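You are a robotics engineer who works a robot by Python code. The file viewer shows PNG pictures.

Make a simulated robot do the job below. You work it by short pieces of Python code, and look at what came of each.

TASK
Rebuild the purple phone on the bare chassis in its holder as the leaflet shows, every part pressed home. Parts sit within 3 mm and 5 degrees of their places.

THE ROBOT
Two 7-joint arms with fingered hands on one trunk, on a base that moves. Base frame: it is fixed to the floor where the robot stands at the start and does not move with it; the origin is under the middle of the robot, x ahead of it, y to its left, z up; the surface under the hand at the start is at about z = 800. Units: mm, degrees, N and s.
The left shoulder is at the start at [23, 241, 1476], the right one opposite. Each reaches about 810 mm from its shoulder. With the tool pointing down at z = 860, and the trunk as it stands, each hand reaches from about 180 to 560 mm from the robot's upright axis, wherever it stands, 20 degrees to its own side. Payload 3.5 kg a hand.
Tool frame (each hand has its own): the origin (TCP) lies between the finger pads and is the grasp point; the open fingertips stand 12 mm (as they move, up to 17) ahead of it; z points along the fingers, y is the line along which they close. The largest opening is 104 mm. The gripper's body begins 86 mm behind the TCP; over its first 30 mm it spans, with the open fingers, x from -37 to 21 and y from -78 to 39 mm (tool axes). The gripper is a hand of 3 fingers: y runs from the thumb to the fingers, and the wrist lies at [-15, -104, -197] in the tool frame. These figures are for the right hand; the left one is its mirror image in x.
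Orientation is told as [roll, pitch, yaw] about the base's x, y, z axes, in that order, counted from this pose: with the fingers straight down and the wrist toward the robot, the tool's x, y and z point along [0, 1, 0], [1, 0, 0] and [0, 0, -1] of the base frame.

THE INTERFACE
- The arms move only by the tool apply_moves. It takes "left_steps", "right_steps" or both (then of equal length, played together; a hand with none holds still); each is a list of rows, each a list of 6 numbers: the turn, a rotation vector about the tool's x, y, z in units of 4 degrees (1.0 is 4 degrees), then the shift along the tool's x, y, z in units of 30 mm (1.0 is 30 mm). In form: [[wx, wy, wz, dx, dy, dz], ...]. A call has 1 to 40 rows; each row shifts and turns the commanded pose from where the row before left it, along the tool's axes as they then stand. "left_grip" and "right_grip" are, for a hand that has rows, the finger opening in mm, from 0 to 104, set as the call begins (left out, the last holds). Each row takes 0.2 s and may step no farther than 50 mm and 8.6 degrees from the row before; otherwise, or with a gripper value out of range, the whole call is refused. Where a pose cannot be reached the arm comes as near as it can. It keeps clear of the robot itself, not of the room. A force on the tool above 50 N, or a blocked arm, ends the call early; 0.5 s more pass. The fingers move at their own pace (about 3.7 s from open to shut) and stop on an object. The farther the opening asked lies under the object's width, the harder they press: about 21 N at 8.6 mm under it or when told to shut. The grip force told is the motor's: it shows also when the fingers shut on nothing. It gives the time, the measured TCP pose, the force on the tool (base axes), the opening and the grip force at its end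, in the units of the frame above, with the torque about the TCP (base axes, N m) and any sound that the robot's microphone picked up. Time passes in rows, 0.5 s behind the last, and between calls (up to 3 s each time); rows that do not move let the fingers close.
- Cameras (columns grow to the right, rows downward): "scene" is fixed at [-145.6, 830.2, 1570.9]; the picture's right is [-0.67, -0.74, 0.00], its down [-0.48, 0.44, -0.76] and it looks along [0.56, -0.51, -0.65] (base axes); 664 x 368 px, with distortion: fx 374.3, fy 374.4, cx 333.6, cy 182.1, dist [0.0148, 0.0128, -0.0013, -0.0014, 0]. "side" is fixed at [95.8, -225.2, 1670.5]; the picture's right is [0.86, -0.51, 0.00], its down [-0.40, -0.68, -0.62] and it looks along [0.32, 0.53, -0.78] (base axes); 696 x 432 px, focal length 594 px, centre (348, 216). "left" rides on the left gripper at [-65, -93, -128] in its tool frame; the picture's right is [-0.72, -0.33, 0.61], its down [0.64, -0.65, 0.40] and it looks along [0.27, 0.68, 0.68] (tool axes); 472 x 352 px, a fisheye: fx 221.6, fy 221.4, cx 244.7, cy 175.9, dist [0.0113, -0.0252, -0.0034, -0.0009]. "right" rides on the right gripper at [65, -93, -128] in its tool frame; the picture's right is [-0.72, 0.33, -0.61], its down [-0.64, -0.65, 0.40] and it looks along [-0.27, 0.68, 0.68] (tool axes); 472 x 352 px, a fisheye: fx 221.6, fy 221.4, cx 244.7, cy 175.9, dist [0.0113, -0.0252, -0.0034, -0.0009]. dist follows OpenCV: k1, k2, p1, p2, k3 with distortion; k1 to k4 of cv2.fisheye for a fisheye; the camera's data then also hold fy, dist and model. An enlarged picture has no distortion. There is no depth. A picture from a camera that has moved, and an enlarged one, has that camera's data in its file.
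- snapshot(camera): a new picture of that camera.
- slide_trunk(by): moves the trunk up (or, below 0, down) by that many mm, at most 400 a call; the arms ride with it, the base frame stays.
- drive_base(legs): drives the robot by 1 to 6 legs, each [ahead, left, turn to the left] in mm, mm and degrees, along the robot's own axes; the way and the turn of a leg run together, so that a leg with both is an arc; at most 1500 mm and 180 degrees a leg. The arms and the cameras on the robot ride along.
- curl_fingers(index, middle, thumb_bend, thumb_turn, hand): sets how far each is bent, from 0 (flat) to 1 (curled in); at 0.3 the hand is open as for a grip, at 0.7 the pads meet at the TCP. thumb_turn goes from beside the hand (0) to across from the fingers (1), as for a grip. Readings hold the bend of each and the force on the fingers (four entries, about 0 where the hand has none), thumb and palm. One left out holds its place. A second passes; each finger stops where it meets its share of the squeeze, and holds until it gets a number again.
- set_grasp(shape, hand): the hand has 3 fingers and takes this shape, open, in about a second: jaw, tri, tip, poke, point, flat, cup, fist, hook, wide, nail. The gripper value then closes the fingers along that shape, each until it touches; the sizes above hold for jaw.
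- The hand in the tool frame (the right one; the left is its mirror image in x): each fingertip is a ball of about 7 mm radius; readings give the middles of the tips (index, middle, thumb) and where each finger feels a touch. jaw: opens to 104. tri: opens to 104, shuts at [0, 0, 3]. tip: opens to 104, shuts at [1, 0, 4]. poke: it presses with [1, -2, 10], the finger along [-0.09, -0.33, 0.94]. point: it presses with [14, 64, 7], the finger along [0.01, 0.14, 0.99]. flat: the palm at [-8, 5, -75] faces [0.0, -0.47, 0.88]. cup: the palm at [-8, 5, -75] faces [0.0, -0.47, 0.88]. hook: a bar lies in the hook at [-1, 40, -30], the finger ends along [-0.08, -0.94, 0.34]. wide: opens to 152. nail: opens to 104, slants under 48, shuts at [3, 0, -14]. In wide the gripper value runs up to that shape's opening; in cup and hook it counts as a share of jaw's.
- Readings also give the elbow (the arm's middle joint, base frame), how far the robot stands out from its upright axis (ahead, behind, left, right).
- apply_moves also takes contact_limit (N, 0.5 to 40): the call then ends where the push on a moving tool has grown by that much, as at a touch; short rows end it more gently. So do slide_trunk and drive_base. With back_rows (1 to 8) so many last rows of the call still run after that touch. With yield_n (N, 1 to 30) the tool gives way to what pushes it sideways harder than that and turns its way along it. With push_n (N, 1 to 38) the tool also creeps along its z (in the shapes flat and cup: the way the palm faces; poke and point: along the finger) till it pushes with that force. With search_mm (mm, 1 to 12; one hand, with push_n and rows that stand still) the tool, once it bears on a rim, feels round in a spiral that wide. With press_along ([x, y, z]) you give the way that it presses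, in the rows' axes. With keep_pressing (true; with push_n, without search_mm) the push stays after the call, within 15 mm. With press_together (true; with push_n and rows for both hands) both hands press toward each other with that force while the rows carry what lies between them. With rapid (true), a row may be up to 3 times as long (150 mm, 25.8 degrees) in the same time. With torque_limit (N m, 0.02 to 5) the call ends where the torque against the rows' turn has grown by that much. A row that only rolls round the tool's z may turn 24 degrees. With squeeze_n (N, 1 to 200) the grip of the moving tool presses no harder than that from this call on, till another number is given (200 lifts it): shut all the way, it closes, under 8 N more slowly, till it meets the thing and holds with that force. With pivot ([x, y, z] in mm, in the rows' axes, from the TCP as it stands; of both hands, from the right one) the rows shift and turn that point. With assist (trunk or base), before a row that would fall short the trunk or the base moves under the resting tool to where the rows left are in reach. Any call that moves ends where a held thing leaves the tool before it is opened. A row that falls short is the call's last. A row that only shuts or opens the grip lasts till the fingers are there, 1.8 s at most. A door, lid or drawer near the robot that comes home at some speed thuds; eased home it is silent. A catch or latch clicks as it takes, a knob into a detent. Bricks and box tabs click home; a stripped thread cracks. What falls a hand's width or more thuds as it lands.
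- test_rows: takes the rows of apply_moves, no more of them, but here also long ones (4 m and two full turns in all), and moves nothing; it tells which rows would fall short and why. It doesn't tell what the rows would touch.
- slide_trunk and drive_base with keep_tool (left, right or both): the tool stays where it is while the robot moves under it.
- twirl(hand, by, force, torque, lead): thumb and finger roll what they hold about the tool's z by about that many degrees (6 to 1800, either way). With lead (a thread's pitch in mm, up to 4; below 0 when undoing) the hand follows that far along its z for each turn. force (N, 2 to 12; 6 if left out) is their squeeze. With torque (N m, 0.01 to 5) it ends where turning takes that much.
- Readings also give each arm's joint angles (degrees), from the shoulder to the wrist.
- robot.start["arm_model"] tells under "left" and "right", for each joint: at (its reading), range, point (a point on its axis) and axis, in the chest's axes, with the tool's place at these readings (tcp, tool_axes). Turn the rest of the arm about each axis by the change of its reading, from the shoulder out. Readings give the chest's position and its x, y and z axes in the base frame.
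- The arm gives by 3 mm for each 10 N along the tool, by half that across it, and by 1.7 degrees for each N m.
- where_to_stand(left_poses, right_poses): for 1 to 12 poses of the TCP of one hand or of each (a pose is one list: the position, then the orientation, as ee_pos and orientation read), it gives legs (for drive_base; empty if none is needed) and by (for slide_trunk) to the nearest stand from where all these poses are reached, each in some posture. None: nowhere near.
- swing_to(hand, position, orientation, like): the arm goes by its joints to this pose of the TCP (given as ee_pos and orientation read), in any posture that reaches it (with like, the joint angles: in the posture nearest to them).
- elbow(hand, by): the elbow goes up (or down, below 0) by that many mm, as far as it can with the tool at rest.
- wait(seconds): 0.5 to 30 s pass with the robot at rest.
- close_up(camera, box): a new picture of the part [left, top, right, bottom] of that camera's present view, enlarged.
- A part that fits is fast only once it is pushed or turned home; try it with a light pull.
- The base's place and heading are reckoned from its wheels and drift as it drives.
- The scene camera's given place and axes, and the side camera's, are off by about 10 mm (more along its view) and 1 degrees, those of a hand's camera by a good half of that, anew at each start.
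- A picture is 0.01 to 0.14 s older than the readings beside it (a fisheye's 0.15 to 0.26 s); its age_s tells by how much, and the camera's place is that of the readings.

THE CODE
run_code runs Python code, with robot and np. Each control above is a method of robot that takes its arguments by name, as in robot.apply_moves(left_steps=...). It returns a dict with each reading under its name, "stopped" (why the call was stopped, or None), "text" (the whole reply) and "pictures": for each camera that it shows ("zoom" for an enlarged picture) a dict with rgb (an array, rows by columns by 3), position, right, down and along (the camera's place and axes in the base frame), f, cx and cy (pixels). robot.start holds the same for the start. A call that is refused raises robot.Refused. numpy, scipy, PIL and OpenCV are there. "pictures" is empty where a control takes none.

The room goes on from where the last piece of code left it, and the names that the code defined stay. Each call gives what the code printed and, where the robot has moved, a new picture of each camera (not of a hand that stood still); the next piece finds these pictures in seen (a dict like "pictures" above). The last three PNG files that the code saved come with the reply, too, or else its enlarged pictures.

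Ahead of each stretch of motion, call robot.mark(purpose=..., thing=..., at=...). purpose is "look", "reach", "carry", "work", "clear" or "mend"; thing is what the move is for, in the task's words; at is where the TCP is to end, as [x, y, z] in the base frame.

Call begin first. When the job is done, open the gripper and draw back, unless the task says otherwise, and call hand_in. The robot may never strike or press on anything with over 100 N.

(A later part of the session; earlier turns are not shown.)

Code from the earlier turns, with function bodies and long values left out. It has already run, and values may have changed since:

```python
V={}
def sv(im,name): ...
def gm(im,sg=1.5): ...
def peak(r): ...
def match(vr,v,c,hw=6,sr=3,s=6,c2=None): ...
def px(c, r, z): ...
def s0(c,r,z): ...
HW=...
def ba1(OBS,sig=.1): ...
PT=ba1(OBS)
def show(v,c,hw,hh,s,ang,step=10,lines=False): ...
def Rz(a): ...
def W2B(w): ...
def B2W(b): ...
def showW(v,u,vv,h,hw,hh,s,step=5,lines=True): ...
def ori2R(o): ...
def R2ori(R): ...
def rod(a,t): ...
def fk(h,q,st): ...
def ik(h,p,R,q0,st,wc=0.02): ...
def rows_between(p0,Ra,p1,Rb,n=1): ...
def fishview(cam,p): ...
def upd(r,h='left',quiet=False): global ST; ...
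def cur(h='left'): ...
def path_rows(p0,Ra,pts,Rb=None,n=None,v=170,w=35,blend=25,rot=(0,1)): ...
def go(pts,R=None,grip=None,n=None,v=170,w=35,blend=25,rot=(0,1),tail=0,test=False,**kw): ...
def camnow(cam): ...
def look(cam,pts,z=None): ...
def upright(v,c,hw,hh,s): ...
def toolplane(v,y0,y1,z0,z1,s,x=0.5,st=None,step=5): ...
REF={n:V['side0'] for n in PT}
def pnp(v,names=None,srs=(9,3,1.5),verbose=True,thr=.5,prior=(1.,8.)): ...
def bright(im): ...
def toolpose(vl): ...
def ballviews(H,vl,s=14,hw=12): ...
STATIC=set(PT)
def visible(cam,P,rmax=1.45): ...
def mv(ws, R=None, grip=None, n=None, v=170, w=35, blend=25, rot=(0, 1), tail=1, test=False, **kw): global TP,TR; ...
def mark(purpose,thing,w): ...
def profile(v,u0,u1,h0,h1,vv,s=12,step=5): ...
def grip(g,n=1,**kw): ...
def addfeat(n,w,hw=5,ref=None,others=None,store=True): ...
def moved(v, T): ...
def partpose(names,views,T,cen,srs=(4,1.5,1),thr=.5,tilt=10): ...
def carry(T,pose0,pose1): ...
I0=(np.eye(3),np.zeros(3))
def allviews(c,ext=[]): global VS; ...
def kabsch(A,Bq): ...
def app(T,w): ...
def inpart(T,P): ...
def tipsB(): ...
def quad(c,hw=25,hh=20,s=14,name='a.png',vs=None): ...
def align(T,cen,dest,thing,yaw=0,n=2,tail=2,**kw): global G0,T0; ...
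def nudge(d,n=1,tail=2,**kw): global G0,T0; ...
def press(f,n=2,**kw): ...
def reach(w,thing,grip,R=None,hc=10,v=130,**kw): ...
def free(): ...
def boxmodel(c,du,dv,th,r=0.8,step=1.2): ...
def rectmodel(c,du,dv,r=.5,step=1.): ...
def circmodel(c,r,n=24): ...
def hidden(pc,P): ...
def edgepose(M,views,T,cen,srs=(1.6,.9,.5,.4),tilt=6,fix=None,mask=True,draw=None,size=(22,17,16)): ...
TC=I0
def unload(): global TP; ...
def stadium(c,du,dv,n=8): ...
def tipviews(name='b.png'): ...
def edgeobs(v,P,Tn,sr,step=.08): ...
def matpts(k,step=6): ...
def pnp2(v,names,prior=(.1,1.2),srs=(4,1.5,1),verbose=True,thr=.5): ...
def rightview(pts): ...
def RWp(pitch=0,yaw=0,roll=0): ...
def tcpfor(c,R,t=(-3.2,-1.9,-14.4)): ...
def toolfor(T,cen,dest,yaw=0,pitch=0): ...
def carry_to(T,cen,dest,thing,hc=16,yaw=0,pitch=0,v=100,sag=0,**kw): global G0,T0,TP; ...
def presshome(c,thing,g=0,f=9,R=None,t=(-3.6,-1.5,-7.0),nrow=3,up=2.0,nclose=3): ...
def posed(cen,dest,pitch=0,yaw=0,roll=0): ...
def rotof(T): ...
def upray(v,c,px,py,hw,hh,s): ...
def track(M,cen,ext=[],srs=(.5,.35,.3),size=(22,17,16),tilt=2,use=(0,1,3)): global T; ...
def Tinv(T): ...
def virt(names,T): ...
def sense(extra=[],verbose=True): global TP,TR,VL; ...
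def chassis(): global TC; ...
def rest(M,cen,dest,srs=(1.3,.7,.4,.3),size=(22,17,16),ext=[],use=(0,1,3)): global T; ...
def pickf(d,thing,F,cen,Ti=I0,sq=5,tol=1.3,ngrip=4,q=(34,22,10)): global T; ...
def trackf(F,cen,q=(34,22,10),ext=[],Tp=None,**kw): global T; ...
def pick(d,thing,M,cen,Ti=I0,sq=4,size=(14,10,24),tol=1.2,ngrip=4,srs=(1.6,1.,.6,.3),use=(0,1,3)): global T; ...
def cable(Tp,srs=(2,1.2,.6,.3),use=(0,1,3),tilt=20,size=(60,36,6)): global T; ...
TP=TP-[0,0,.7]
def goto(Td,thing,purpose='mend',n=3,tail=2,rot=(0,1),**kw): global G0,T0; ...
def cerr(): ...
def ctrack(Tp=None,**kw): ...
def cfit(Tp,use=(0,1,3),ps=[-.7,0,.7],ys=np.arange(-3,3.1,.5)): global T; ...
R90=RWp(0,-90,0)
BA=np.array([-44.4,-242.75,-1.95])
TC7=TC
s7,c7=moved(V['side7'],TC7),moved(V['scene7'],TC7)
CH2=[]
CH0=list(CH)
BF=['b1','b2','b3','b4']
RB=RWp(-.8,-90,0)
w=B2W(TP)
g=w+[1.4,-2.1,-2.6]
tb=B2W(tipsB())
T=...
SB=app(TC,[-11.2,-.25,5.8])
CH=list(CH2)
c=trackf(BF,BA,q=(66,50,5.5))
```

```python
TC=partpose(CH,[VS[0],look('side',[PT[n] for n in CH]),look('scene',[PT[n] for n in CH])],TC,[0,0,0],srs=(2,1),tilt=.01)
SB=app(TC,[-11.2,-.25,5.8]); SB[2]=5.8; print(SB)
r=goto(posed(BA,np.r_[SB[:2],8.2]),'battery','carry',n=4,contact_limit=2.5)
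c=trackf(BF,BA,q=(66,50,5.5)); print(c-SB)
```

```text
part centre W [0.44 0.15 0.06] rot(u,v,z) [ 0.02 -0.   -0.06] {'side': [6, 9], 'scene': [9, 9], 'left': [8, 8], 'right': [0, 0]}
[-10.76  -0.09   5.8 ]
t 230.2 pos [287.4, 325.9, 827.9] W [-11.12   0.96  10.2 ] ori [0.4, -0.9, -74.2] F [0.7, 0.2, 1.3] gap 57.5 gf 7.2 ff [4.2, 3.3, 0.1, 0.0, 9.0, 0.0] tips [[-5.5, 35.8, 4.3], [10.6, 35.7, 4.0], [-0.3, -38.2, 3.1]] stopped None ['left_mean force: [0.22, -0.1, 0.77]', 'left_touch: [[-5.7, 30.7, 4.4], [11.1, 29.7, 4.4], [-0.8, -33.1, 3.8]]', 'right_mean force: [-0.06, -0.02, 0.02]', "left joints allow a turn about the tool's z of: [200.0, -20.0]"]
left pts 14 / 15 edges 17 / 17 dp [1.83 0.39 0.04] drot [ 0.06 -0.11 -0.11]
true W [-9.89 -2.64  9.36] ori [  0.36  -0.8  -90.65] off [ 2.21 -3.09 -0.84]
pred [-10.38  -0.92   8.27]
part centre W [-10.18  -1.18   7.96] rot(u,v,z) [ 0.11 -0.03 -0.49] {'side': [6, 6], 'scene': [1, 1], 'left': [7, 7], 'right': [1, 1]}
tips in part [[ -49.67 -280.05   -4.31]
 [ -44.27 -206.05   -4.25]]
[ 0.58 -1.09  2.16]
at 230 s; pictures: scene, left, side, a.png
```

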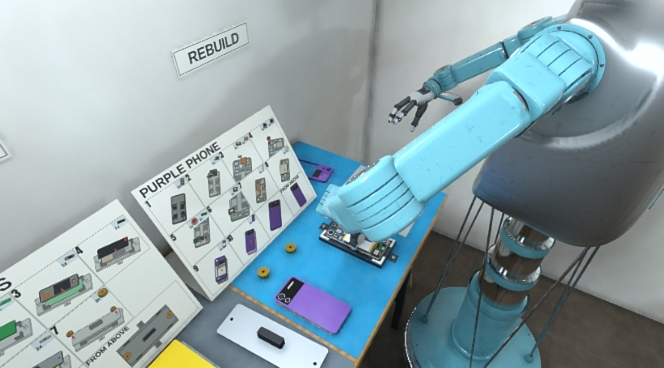

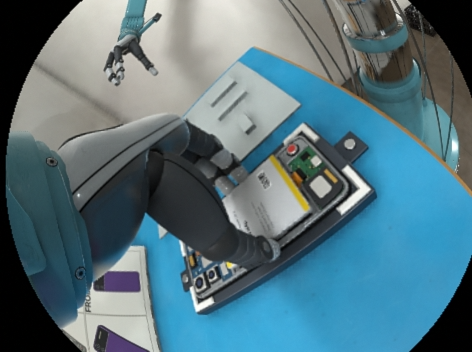

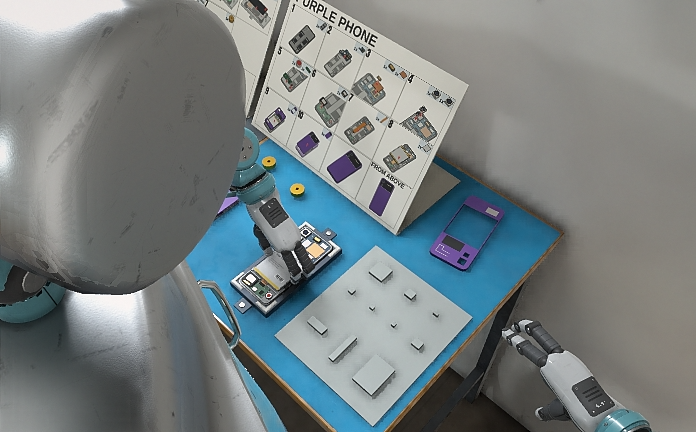

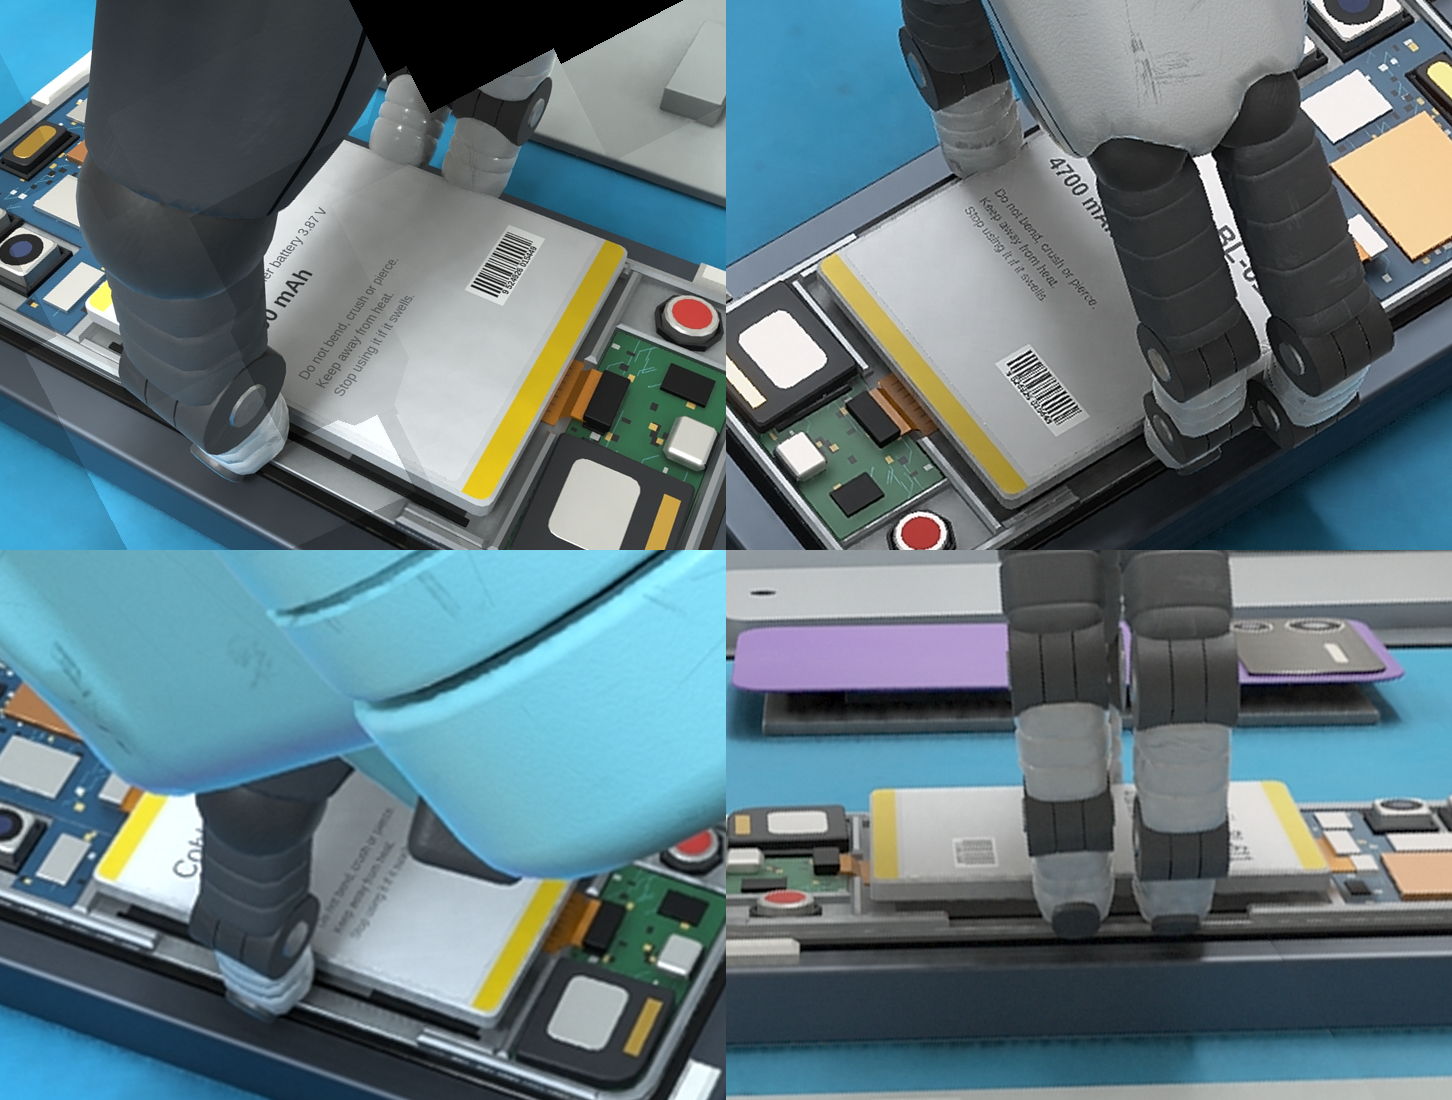

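```python
r=goto(posed(BA,np.r_[SB[:2],8.2]),'battery','carry',n=2)
c=trackf(BF,BA,q=(66,50,5.5))
TC=partpose(CH,[VS[0],look('side',[PT[n] for n in CH]),look('scene',[PT[n] for n in CH])],TC,[0,0,0],srs=(2,1),tilt=.01)
SB=app(TC,[-11.2,-.25,5.8]); SB[2]=5.8; print(c-SB)
```

```text
t 231.1 pos [287.4, 326.0, 828.0] W [-11.09   1.05  10.3 ] ori [0.4, -0.7, -73.7] F [-0.3, 0.8, 0.6] gap 57.5 gf 7.9 ff [4.2, 3.4, 0.0, 0.0, 8.5, 0.0] tips [[-5.5, 35.8, 4.3], [10.6, 35.7, 4.0], [-0.3, -38.2, 3.1]] stopped None ['left_mean force: [0.49, -0.01, 0.2]', 'left_touch: [[-6.0, 30.8, 4.1], [10.5, 31.4, 4.1], [-0.7, -33.1, 3.4]]', 'right_mean force: [0.13, -0.41, -0.2]', "left joints allow a turn about the tool's z of: [200.0, -20.0]"]
left pts 14 / 15 edges 18 / 18 dp [ 1.8   0.33 -0.78] drot [ 0.19 -0.01  0.01]
true W [-9.54 -2.57  9.29] ori [  0.33  -0.68 -90.14] off [ 2.53 -3.03 -1.01]
pred [-9.84 -1.11  7.88]
part centre W [-9.94 -1.01  8.04] rot(u,v,z) [ 0.29 -0.03  0.06] {'side': [6, 6], 'scene': [1, 1], 'left': [7, 7], 'right': [0, 1]}
tips in part [[ -49.6  -280.15   -4.42]
 [ -44.14 -206.16   -4.44]]
part centre W [0.33 0.19 0.09] rot(u,v,z) [ 0.02 -0.01 -0.05] {'side': [7, 9], 'scene': [8, 8], 'left': [7, 8], 'right': [0, 0]}
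[ 0.93 -0.95  2.24]
at 231 s; pictures: scene, side, a.png
```

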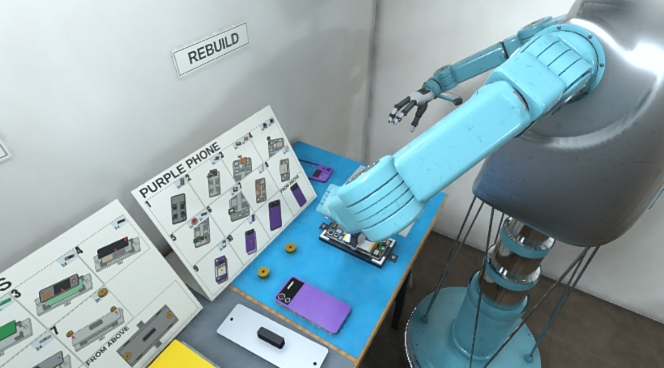

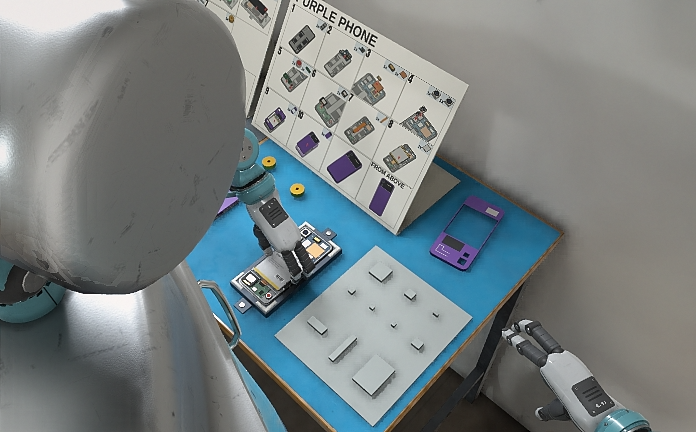

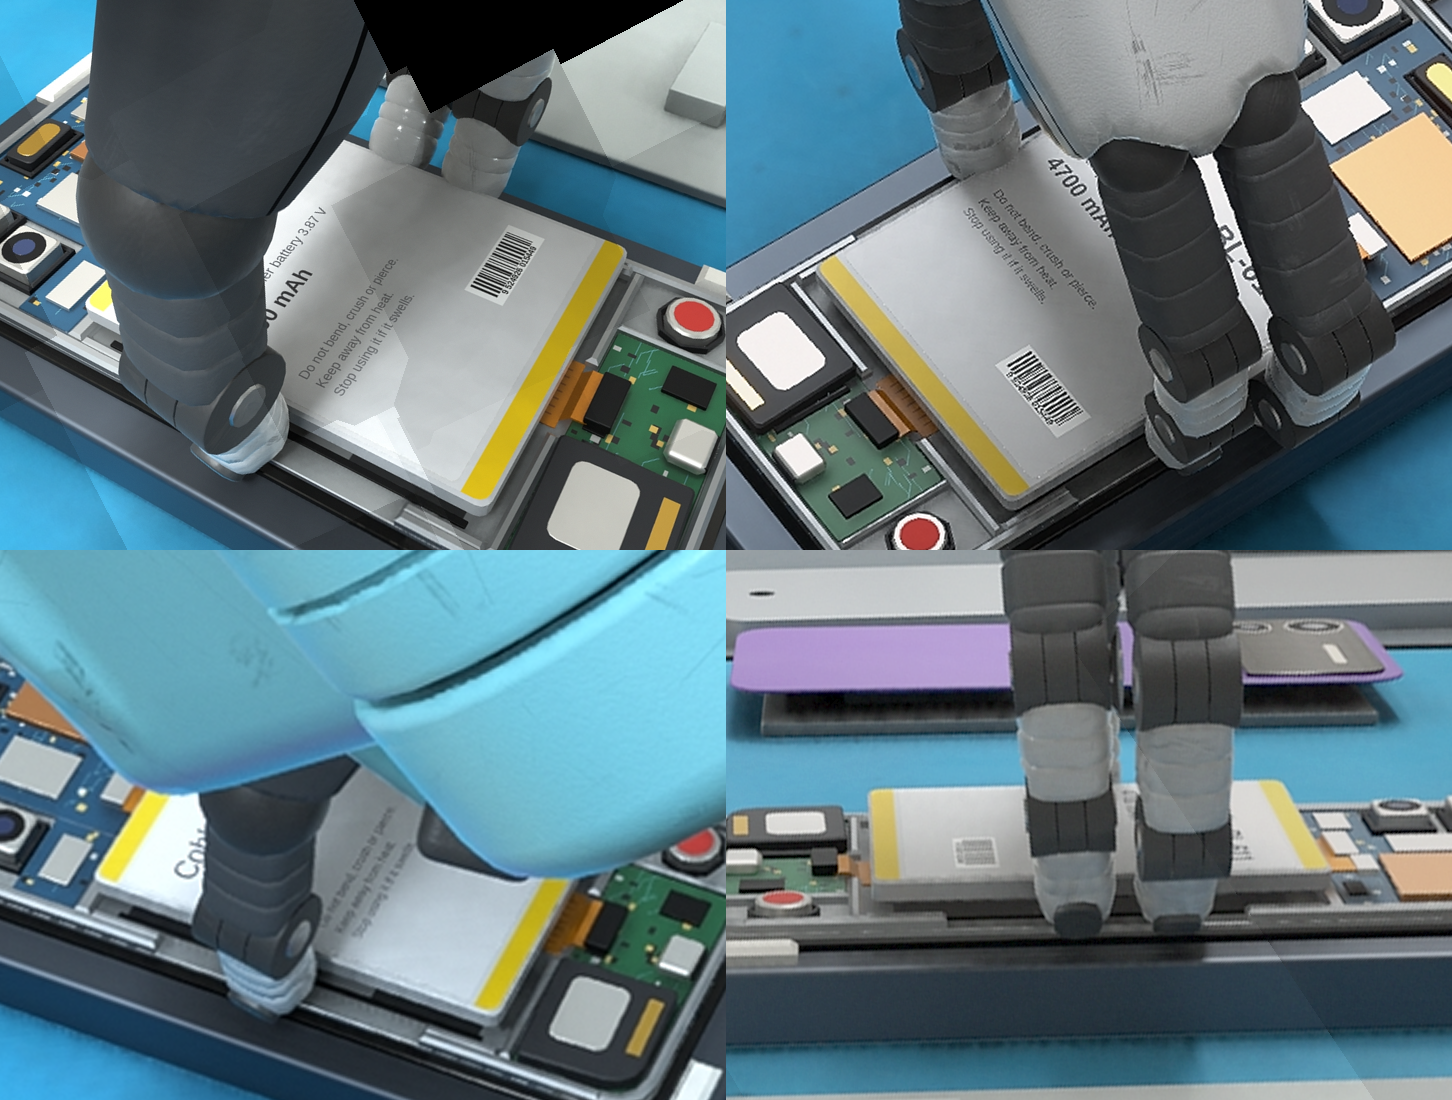

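```python
mark('carry','battery',B2W(TP)+[-1,1,.1])
r=nudge([-1.0,1.0,.1],n=1)
c=trackf(BF,BA,q=(66,50,5.5))
TC=partpose(CH,[VS[0],look('side',[PT[n] for n in CH]),look('scene',[PT[n] for n in CH])],TC,[0,0,0],srs=(2,1),tilt=.01)
SB=app(TC,[-11.2,-.25,5.8]); SB[2]=5.8; print(c-SB)
```

```text
t 231.8 pos [287.4, 326.4, 828.6] W [-10.98   1.44  10.9 ] ori [0.4, -0.9, -73.7] F [-0.2, 0.4, 0.5] gap 57.5 gf 8.2 ff [4.2, 3.4, 0.0, 0.1, 8.1, 0.0] tips [[-5.5, 35.8, 4.3], [10.6, 35.7, 4.0], [-0.3, -38.2, 3.1]] stopped None ['left_mean force: [-0.49, -0.51, -0.45]', 'left_touch: [[-7.1, 30.9, 4.1], [10.8, 30.5, 4.3], [0.2, -32.8, 2.9]]', 'right_mean force: [-0.27, 0.21, -0.22]', "left joints allow a turn about the tool's z of: [200.0, -20.0]"]
left pts 13 / 15 edges 17 / 17 dp [2.8  0.55 0.93] drot [ 0.06 -0.11 -0.11]
true W [-10.19  -1.68   9.21] ori [  0.32  -0.68 -90.18] off [ 1.65 -2.76 -1.69]
pred [-10.59  -0.12   7.96]
part centre W [-10.6   -0.11   8.  ] rot(u,v,z) [0.32 0.04 0.01] {'side': [6, 6], 'scene': [2, 2], 'left': [7, 7], 'right': [1, 2]}
tips in part [[ -49.58 -280.17   -4.44]
 [ -44.15 -206.18   -4.5 ]]
part centre W [0.2  0.28 0.13] rot(u,v,z) [ 0.02 -0.01 -0.05] {'side': [6, 9], 'scene': [8, 8], 'left': [7, 8], 'right': [0, 0]}
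[ 0.4  -0.15  2.2 ]
at 232 s; pictures: scene, side, a.png
```

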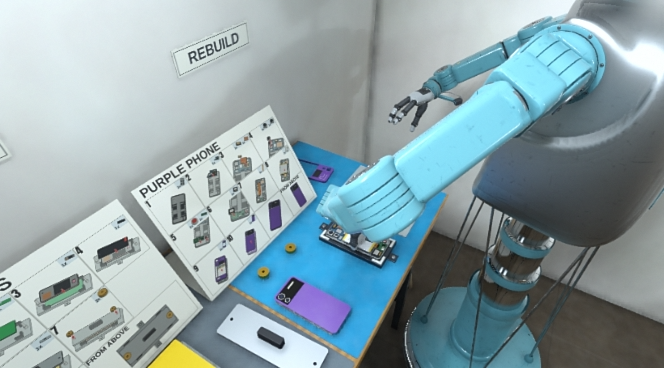

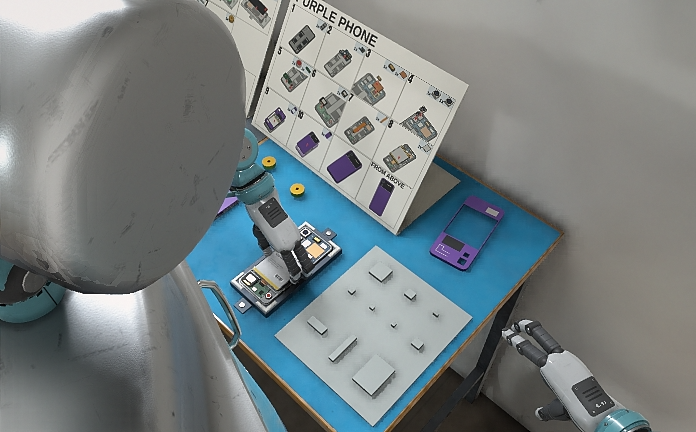

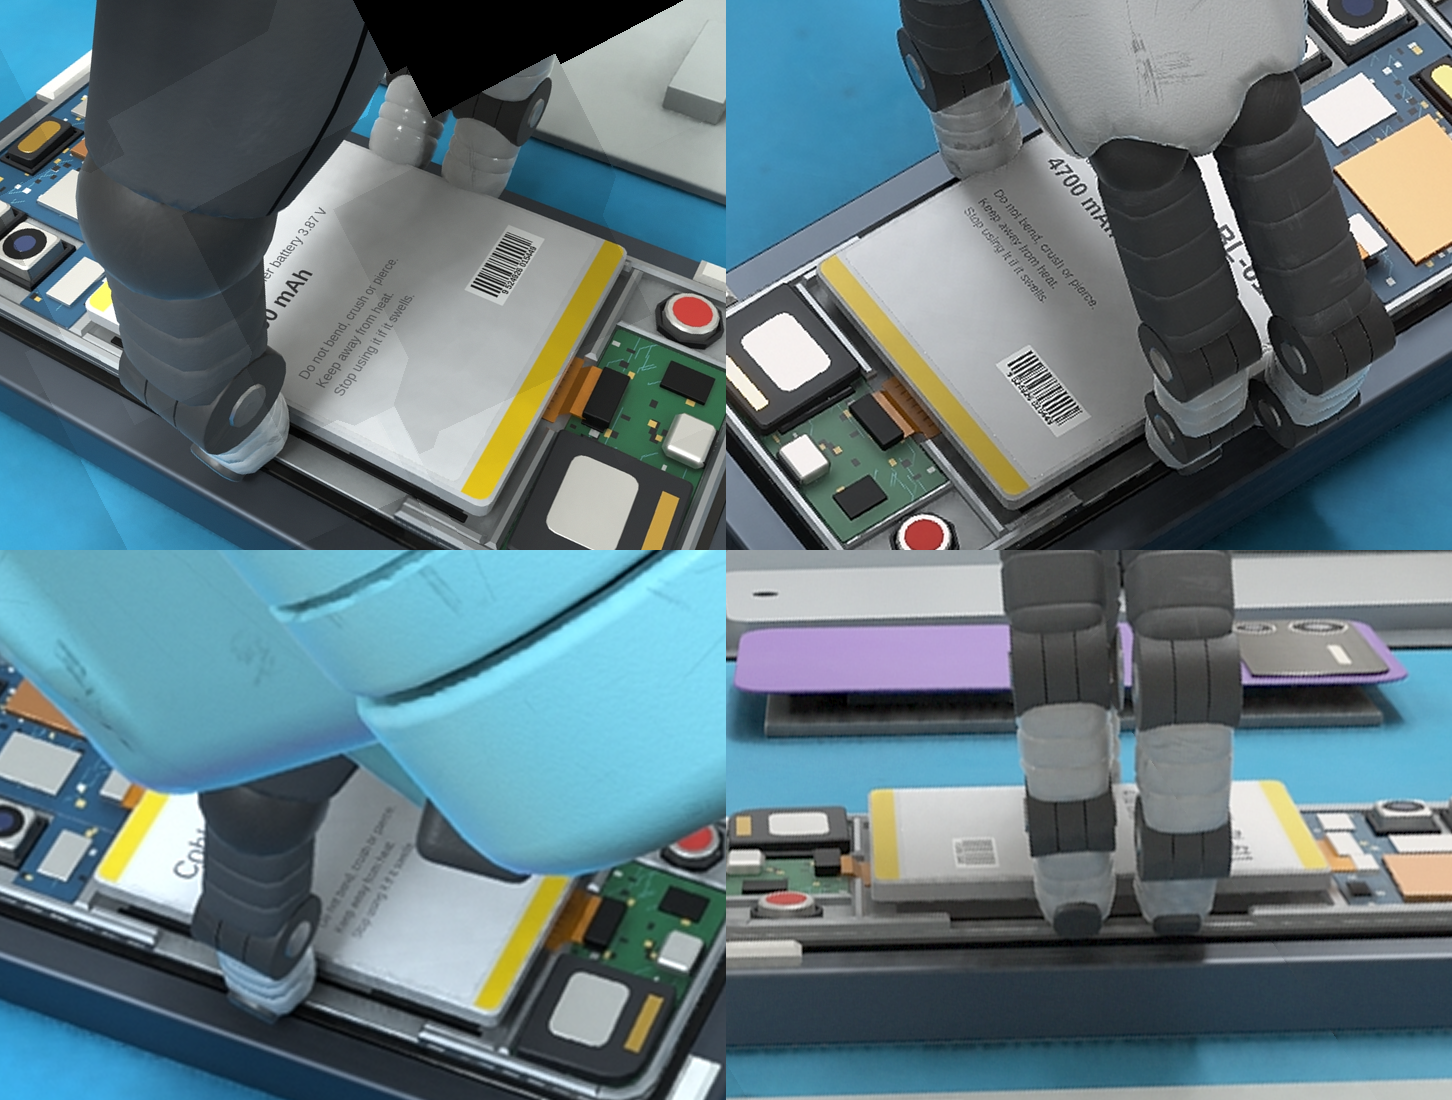

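```python
mark('carry','battery',B2W(TP))
r=grip(66,3)
c=trackf(BF,BA,q=(66,50,5.5),Tp=posed(BA,SB)); print(c-SB)
```

```text
t 233.2 pos [287.4, 326.3, 828.7] W [-11.01   1.34  11.  ] ori [0.4, -0.9, -73.7] F [0.7, 0.9, 0.1] gap 65.6 gf 0.1 ff [0.0, 0.0, 0.1, 0.0, 0.1, 0.1] tips [[-6.4, 39.6, 3.8], [10.9, 40.2, 3.7], [-0.3, -40.6, 2.9]] stopped None ['left_mean force: [-0.06, -0.13, 0.16]', 'right_mean force: [-0.19, 0.43, 0.04]', "left joints allow a turn about the tool's z of: [200.0, -20.0]"]
left pts 14 / 15 edges 17 / 17 dp [2.84 0.5  1.04] drot [ 0.07 -0.1  -0.07]
true W [-10.11  -1.77   9.36] ori [  0.31  -0.71 -90.14] off [ 1.75 -2.72 -1.64]
pred [-11.     0.04   5.8 ]
part centre W [-11.08  -0.06   5.81] rot(u,v,z) [-0.05  0.15  0.16] {'side': [6, 6], 'scene': [1, 1], 'left': [8, 8], 'right': [0, 0]}
tips in part [[ -50.02 -284.07   -1.8 ]
 [ -43.5  -203.9    -1.77]]
[-0.09 -0.1   0.01]
at 233 s; pictures: scene, left, side, a.png
```

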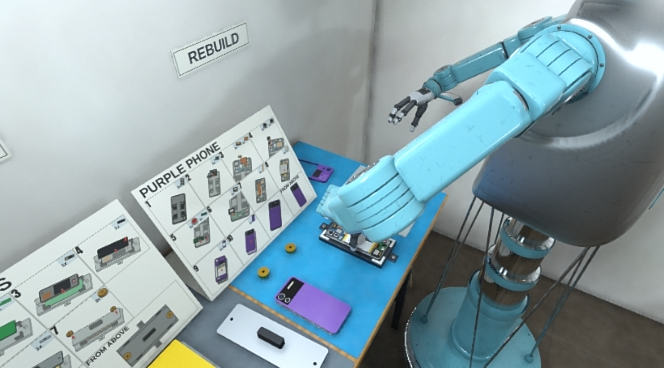

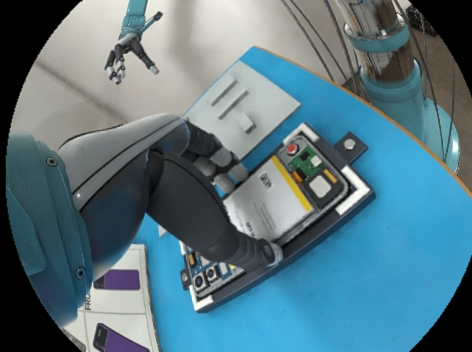

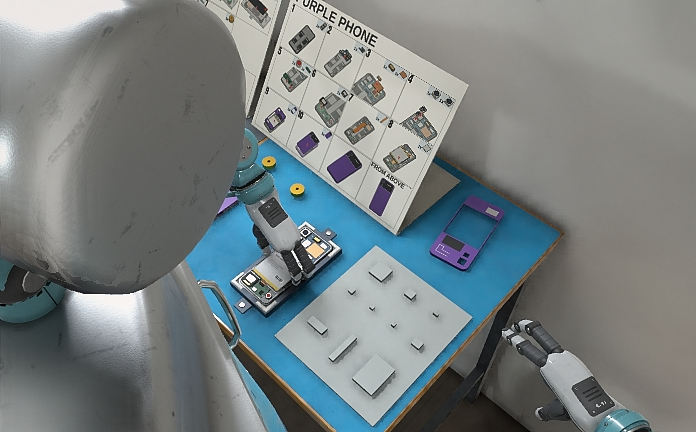

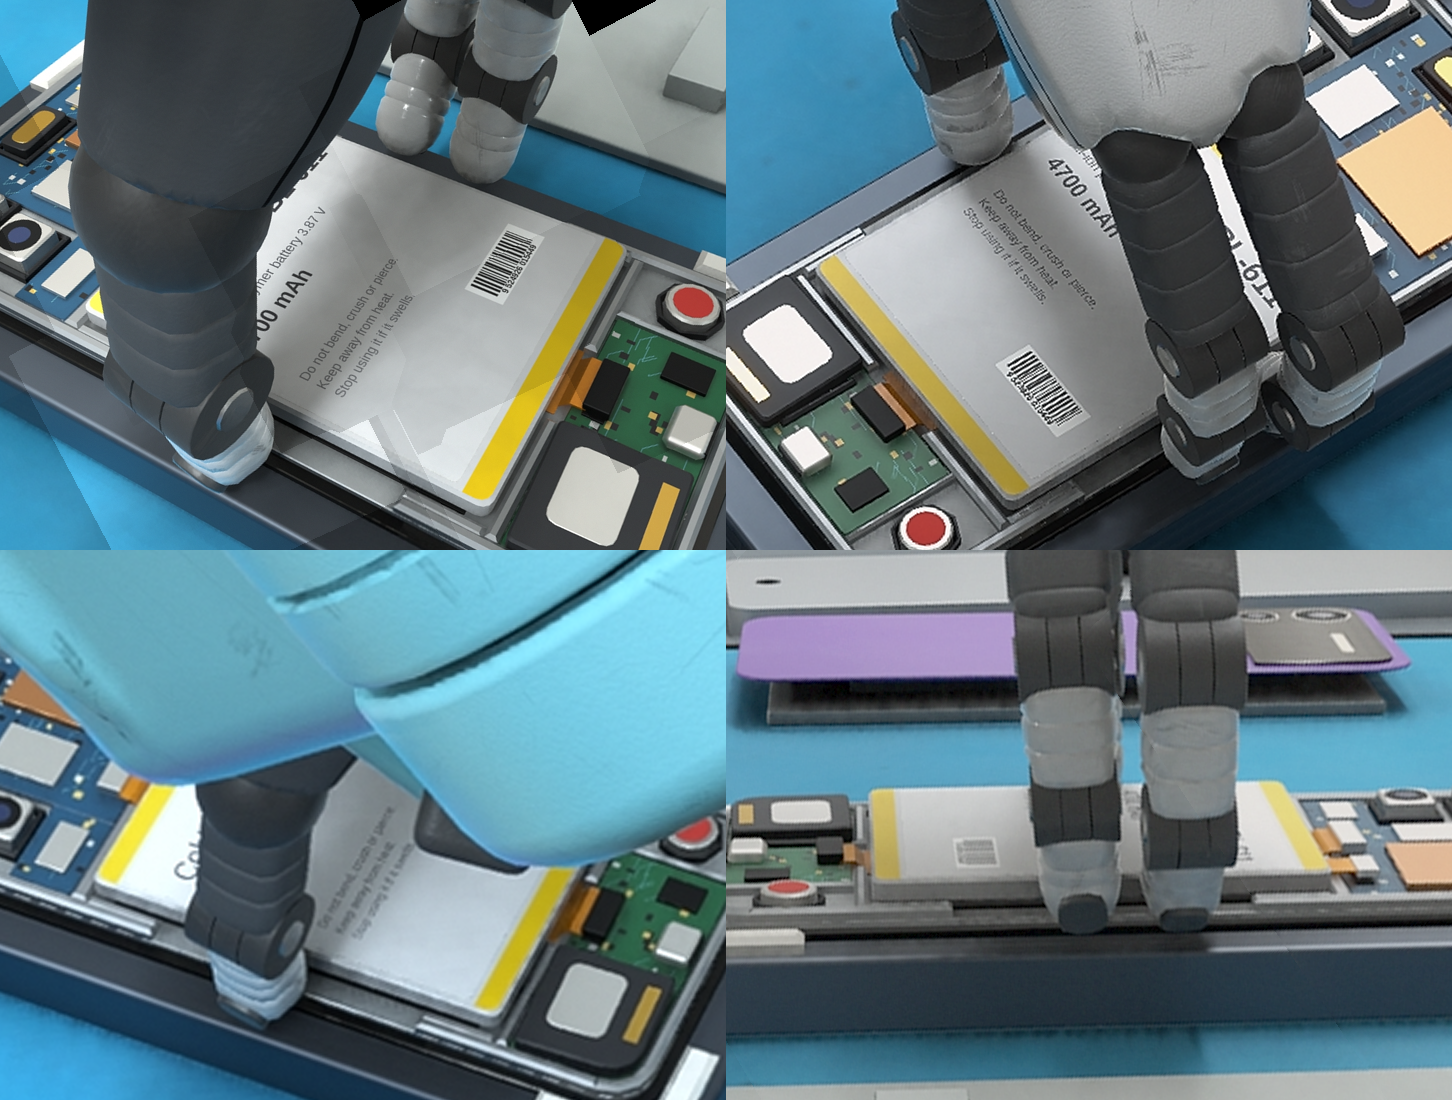

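```python
g=np.array([-12.2,-.2,21.0]); mark('work','battery',g-[0,0,4])
w=B2W(TP)
r=mv([w+[0,0,7],g],n=3,blend=3,tail=0)
r=grip(36,2)
r=press(12,3)
allviews(SB,[B2W(T[0]@PT[n]+T[1]) for n in BF]); T=partpose(BF,VS,T,BA); quad(SB,66,50,5.5)
```

```text
t 234.2 pos [283.8, 327.6, 838.0] W [-14.09   3.62  20.3 ] ori [0.5, -0.9, -73.7] F [0.3, -0.4, 0.1] gap 65.4 gf 0.0 ff [0.0, 0.0, 0.0, 0.1, 0.0, 0.0] tips [[-6.4, 39.6, 3.8], [10.9, 40.2, 3.7], [-0.3, -40.6, 2.9]] stopped None ["left joints allow a turn about the tool's z of: [200.0, -20.0]"]
t 235.8 pos [283.6, 327.3, 837.9] W [-14.36   3.39  20.2 ] ori [0.4, -0.9, -73.7] F [0.0, 0.3, -0.4] gap 36.6 gf 0.1 ff [0.0, 0.0, 0.1, 0.0, 0.0, 0.1] tips [[-6.0, 24.5, 3.4], [10.8, 25.1, 3.2], [0.2, -26.0, 2.6]] stopped None ['left_mean force: [-0.18, 0.03, -0.04]', 'right_mean force: [-0.23, 0.11, 0.1]', "left joints allow a turn about the tool's z of: [200.0, -20.0]"]
t 236.9 pos [285.4, 328.2, 832.9] W [-12.38   3.73  15.2 ] ori [0.3, -0.4, -73.6] F [-0.7, -0.2, 12.4] gap 38.1 gf 5.0 ff [2.1, 0.0, 0.0, 0.0, 11.1, 0.0] tips [[-6.0, 24.5, 3.4], [10.8, 25.1, 3.2], [-1.3, -25.6, 3.2]] stopped None ['left_mean force: [-0.64, 0.42, 8.21]', 'left_touch: [[-9.6, 27.9, 11.6], -, [-4.2, -30.1, 11.6]]', 'right_mean force: [0.03, 0.05, 0.23]', "left joints allow a turn about the tool's z of: [200.0, -20.0]", 'heard: snap']
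left pts 14 / 15 edges 18 / 18 dp [2.56 1.07 0.81] drot [ 0.13 -0.1  -0.02]
true W [-11.91   0.58  15.05] ori [  0.38  -0.51 -90.02] off [ 1.35 -2.89 -0.14]
part centre W [-11.24  -0.13   4.48] rot(u,v,z) [-0.    0.13  0.1 ] {'side': [6, 6], 'scene': [1, 1], 'left': [7, 7], 'right': [2, 2]}
at 237 s; pictures: scene, left, side, a.png
```

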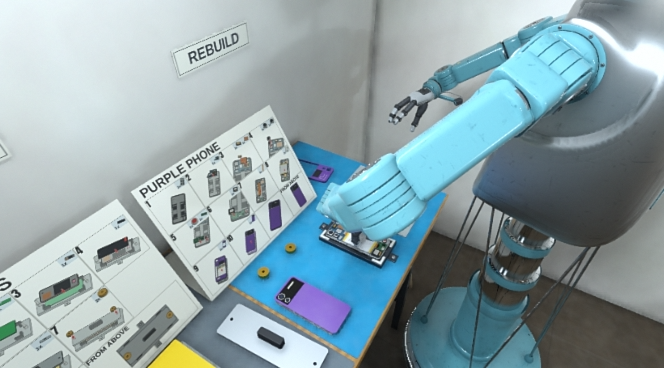

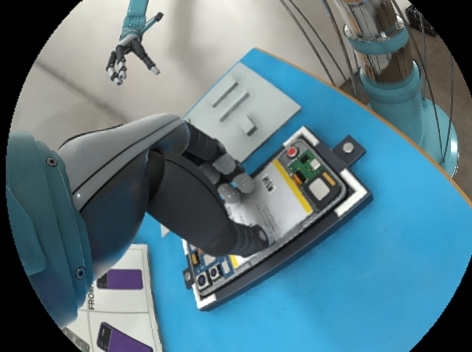

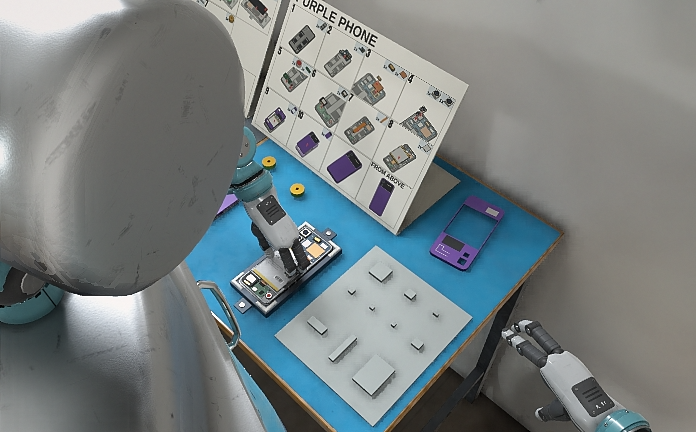

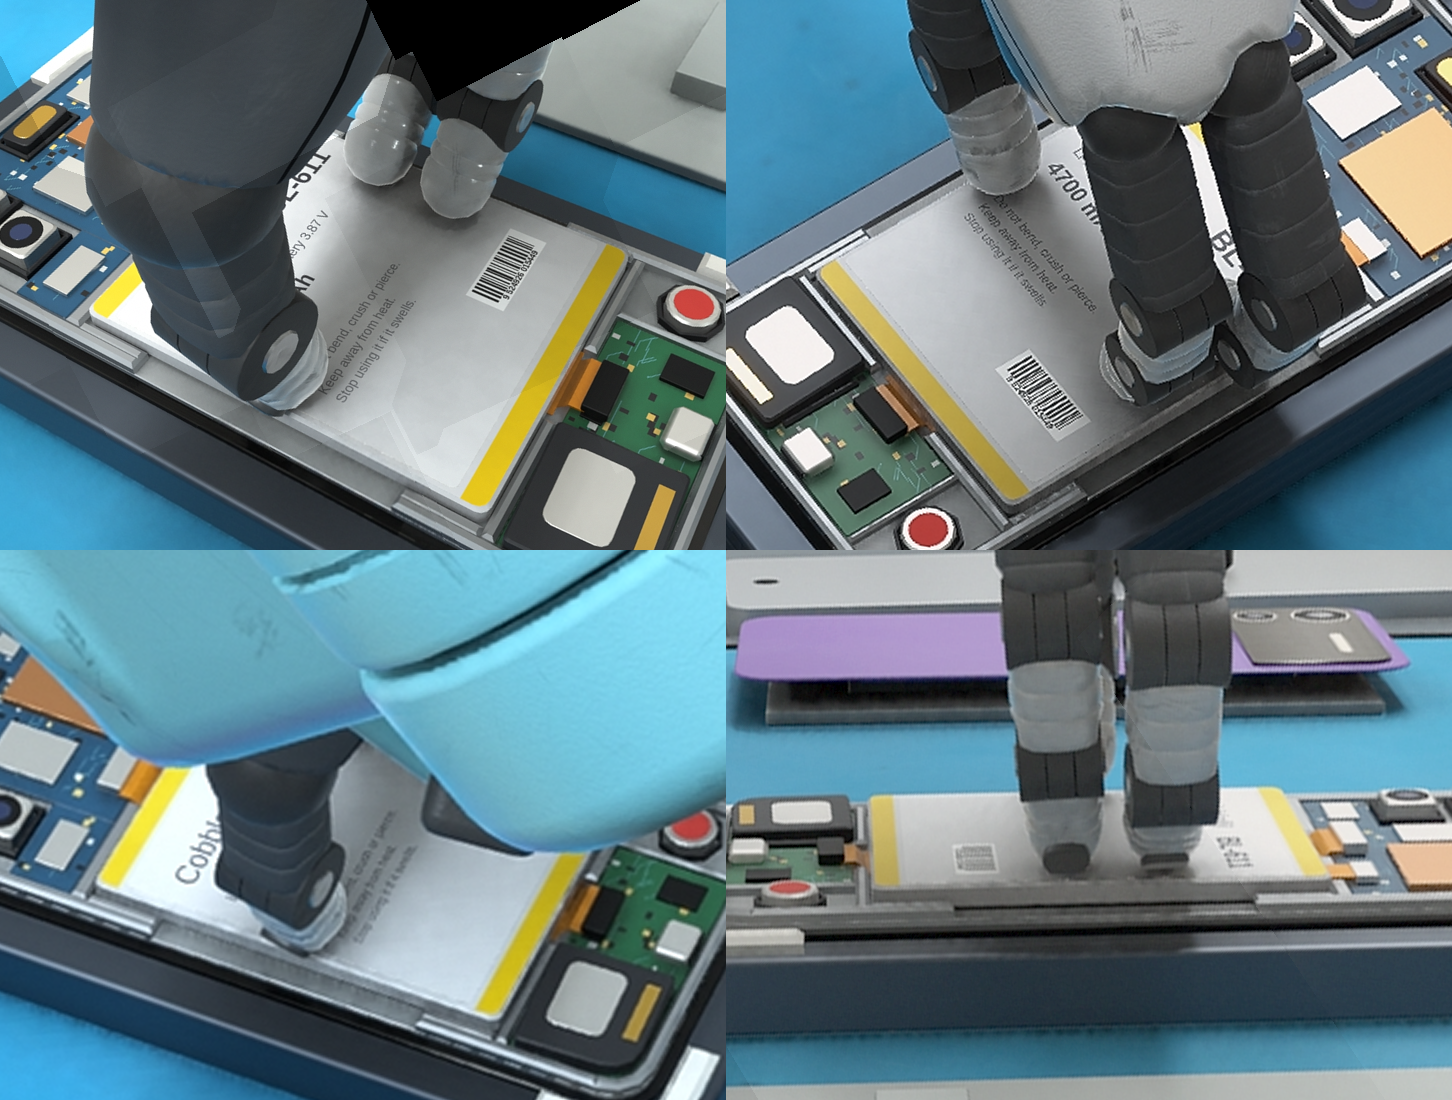

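```python
TBAT=T
MF0=np.array([283,-182,-9.95])
P=[W2B(MF0+[du,dv,0]) for du in (-70,0,70) for dv in (-30,30)]
V['sideF']=look('side',P); V['sceneF']=look('scene',P); V['rightF']=rightview(P)
sv(np.hstack([showW(V[k],283,-182,-9.95,55,95,5.5,10) for k in ('sideF','sceneF','rightF')]),'a.png')
sv(np.vstack([upright(V['sideF'],W2B(MF0),95,75,7),bright(upright(V['rightF'],W2B(MF0),95,45,7))]),'b.png')
```

```text
at 237 s; pictures: a.png, b.png
```

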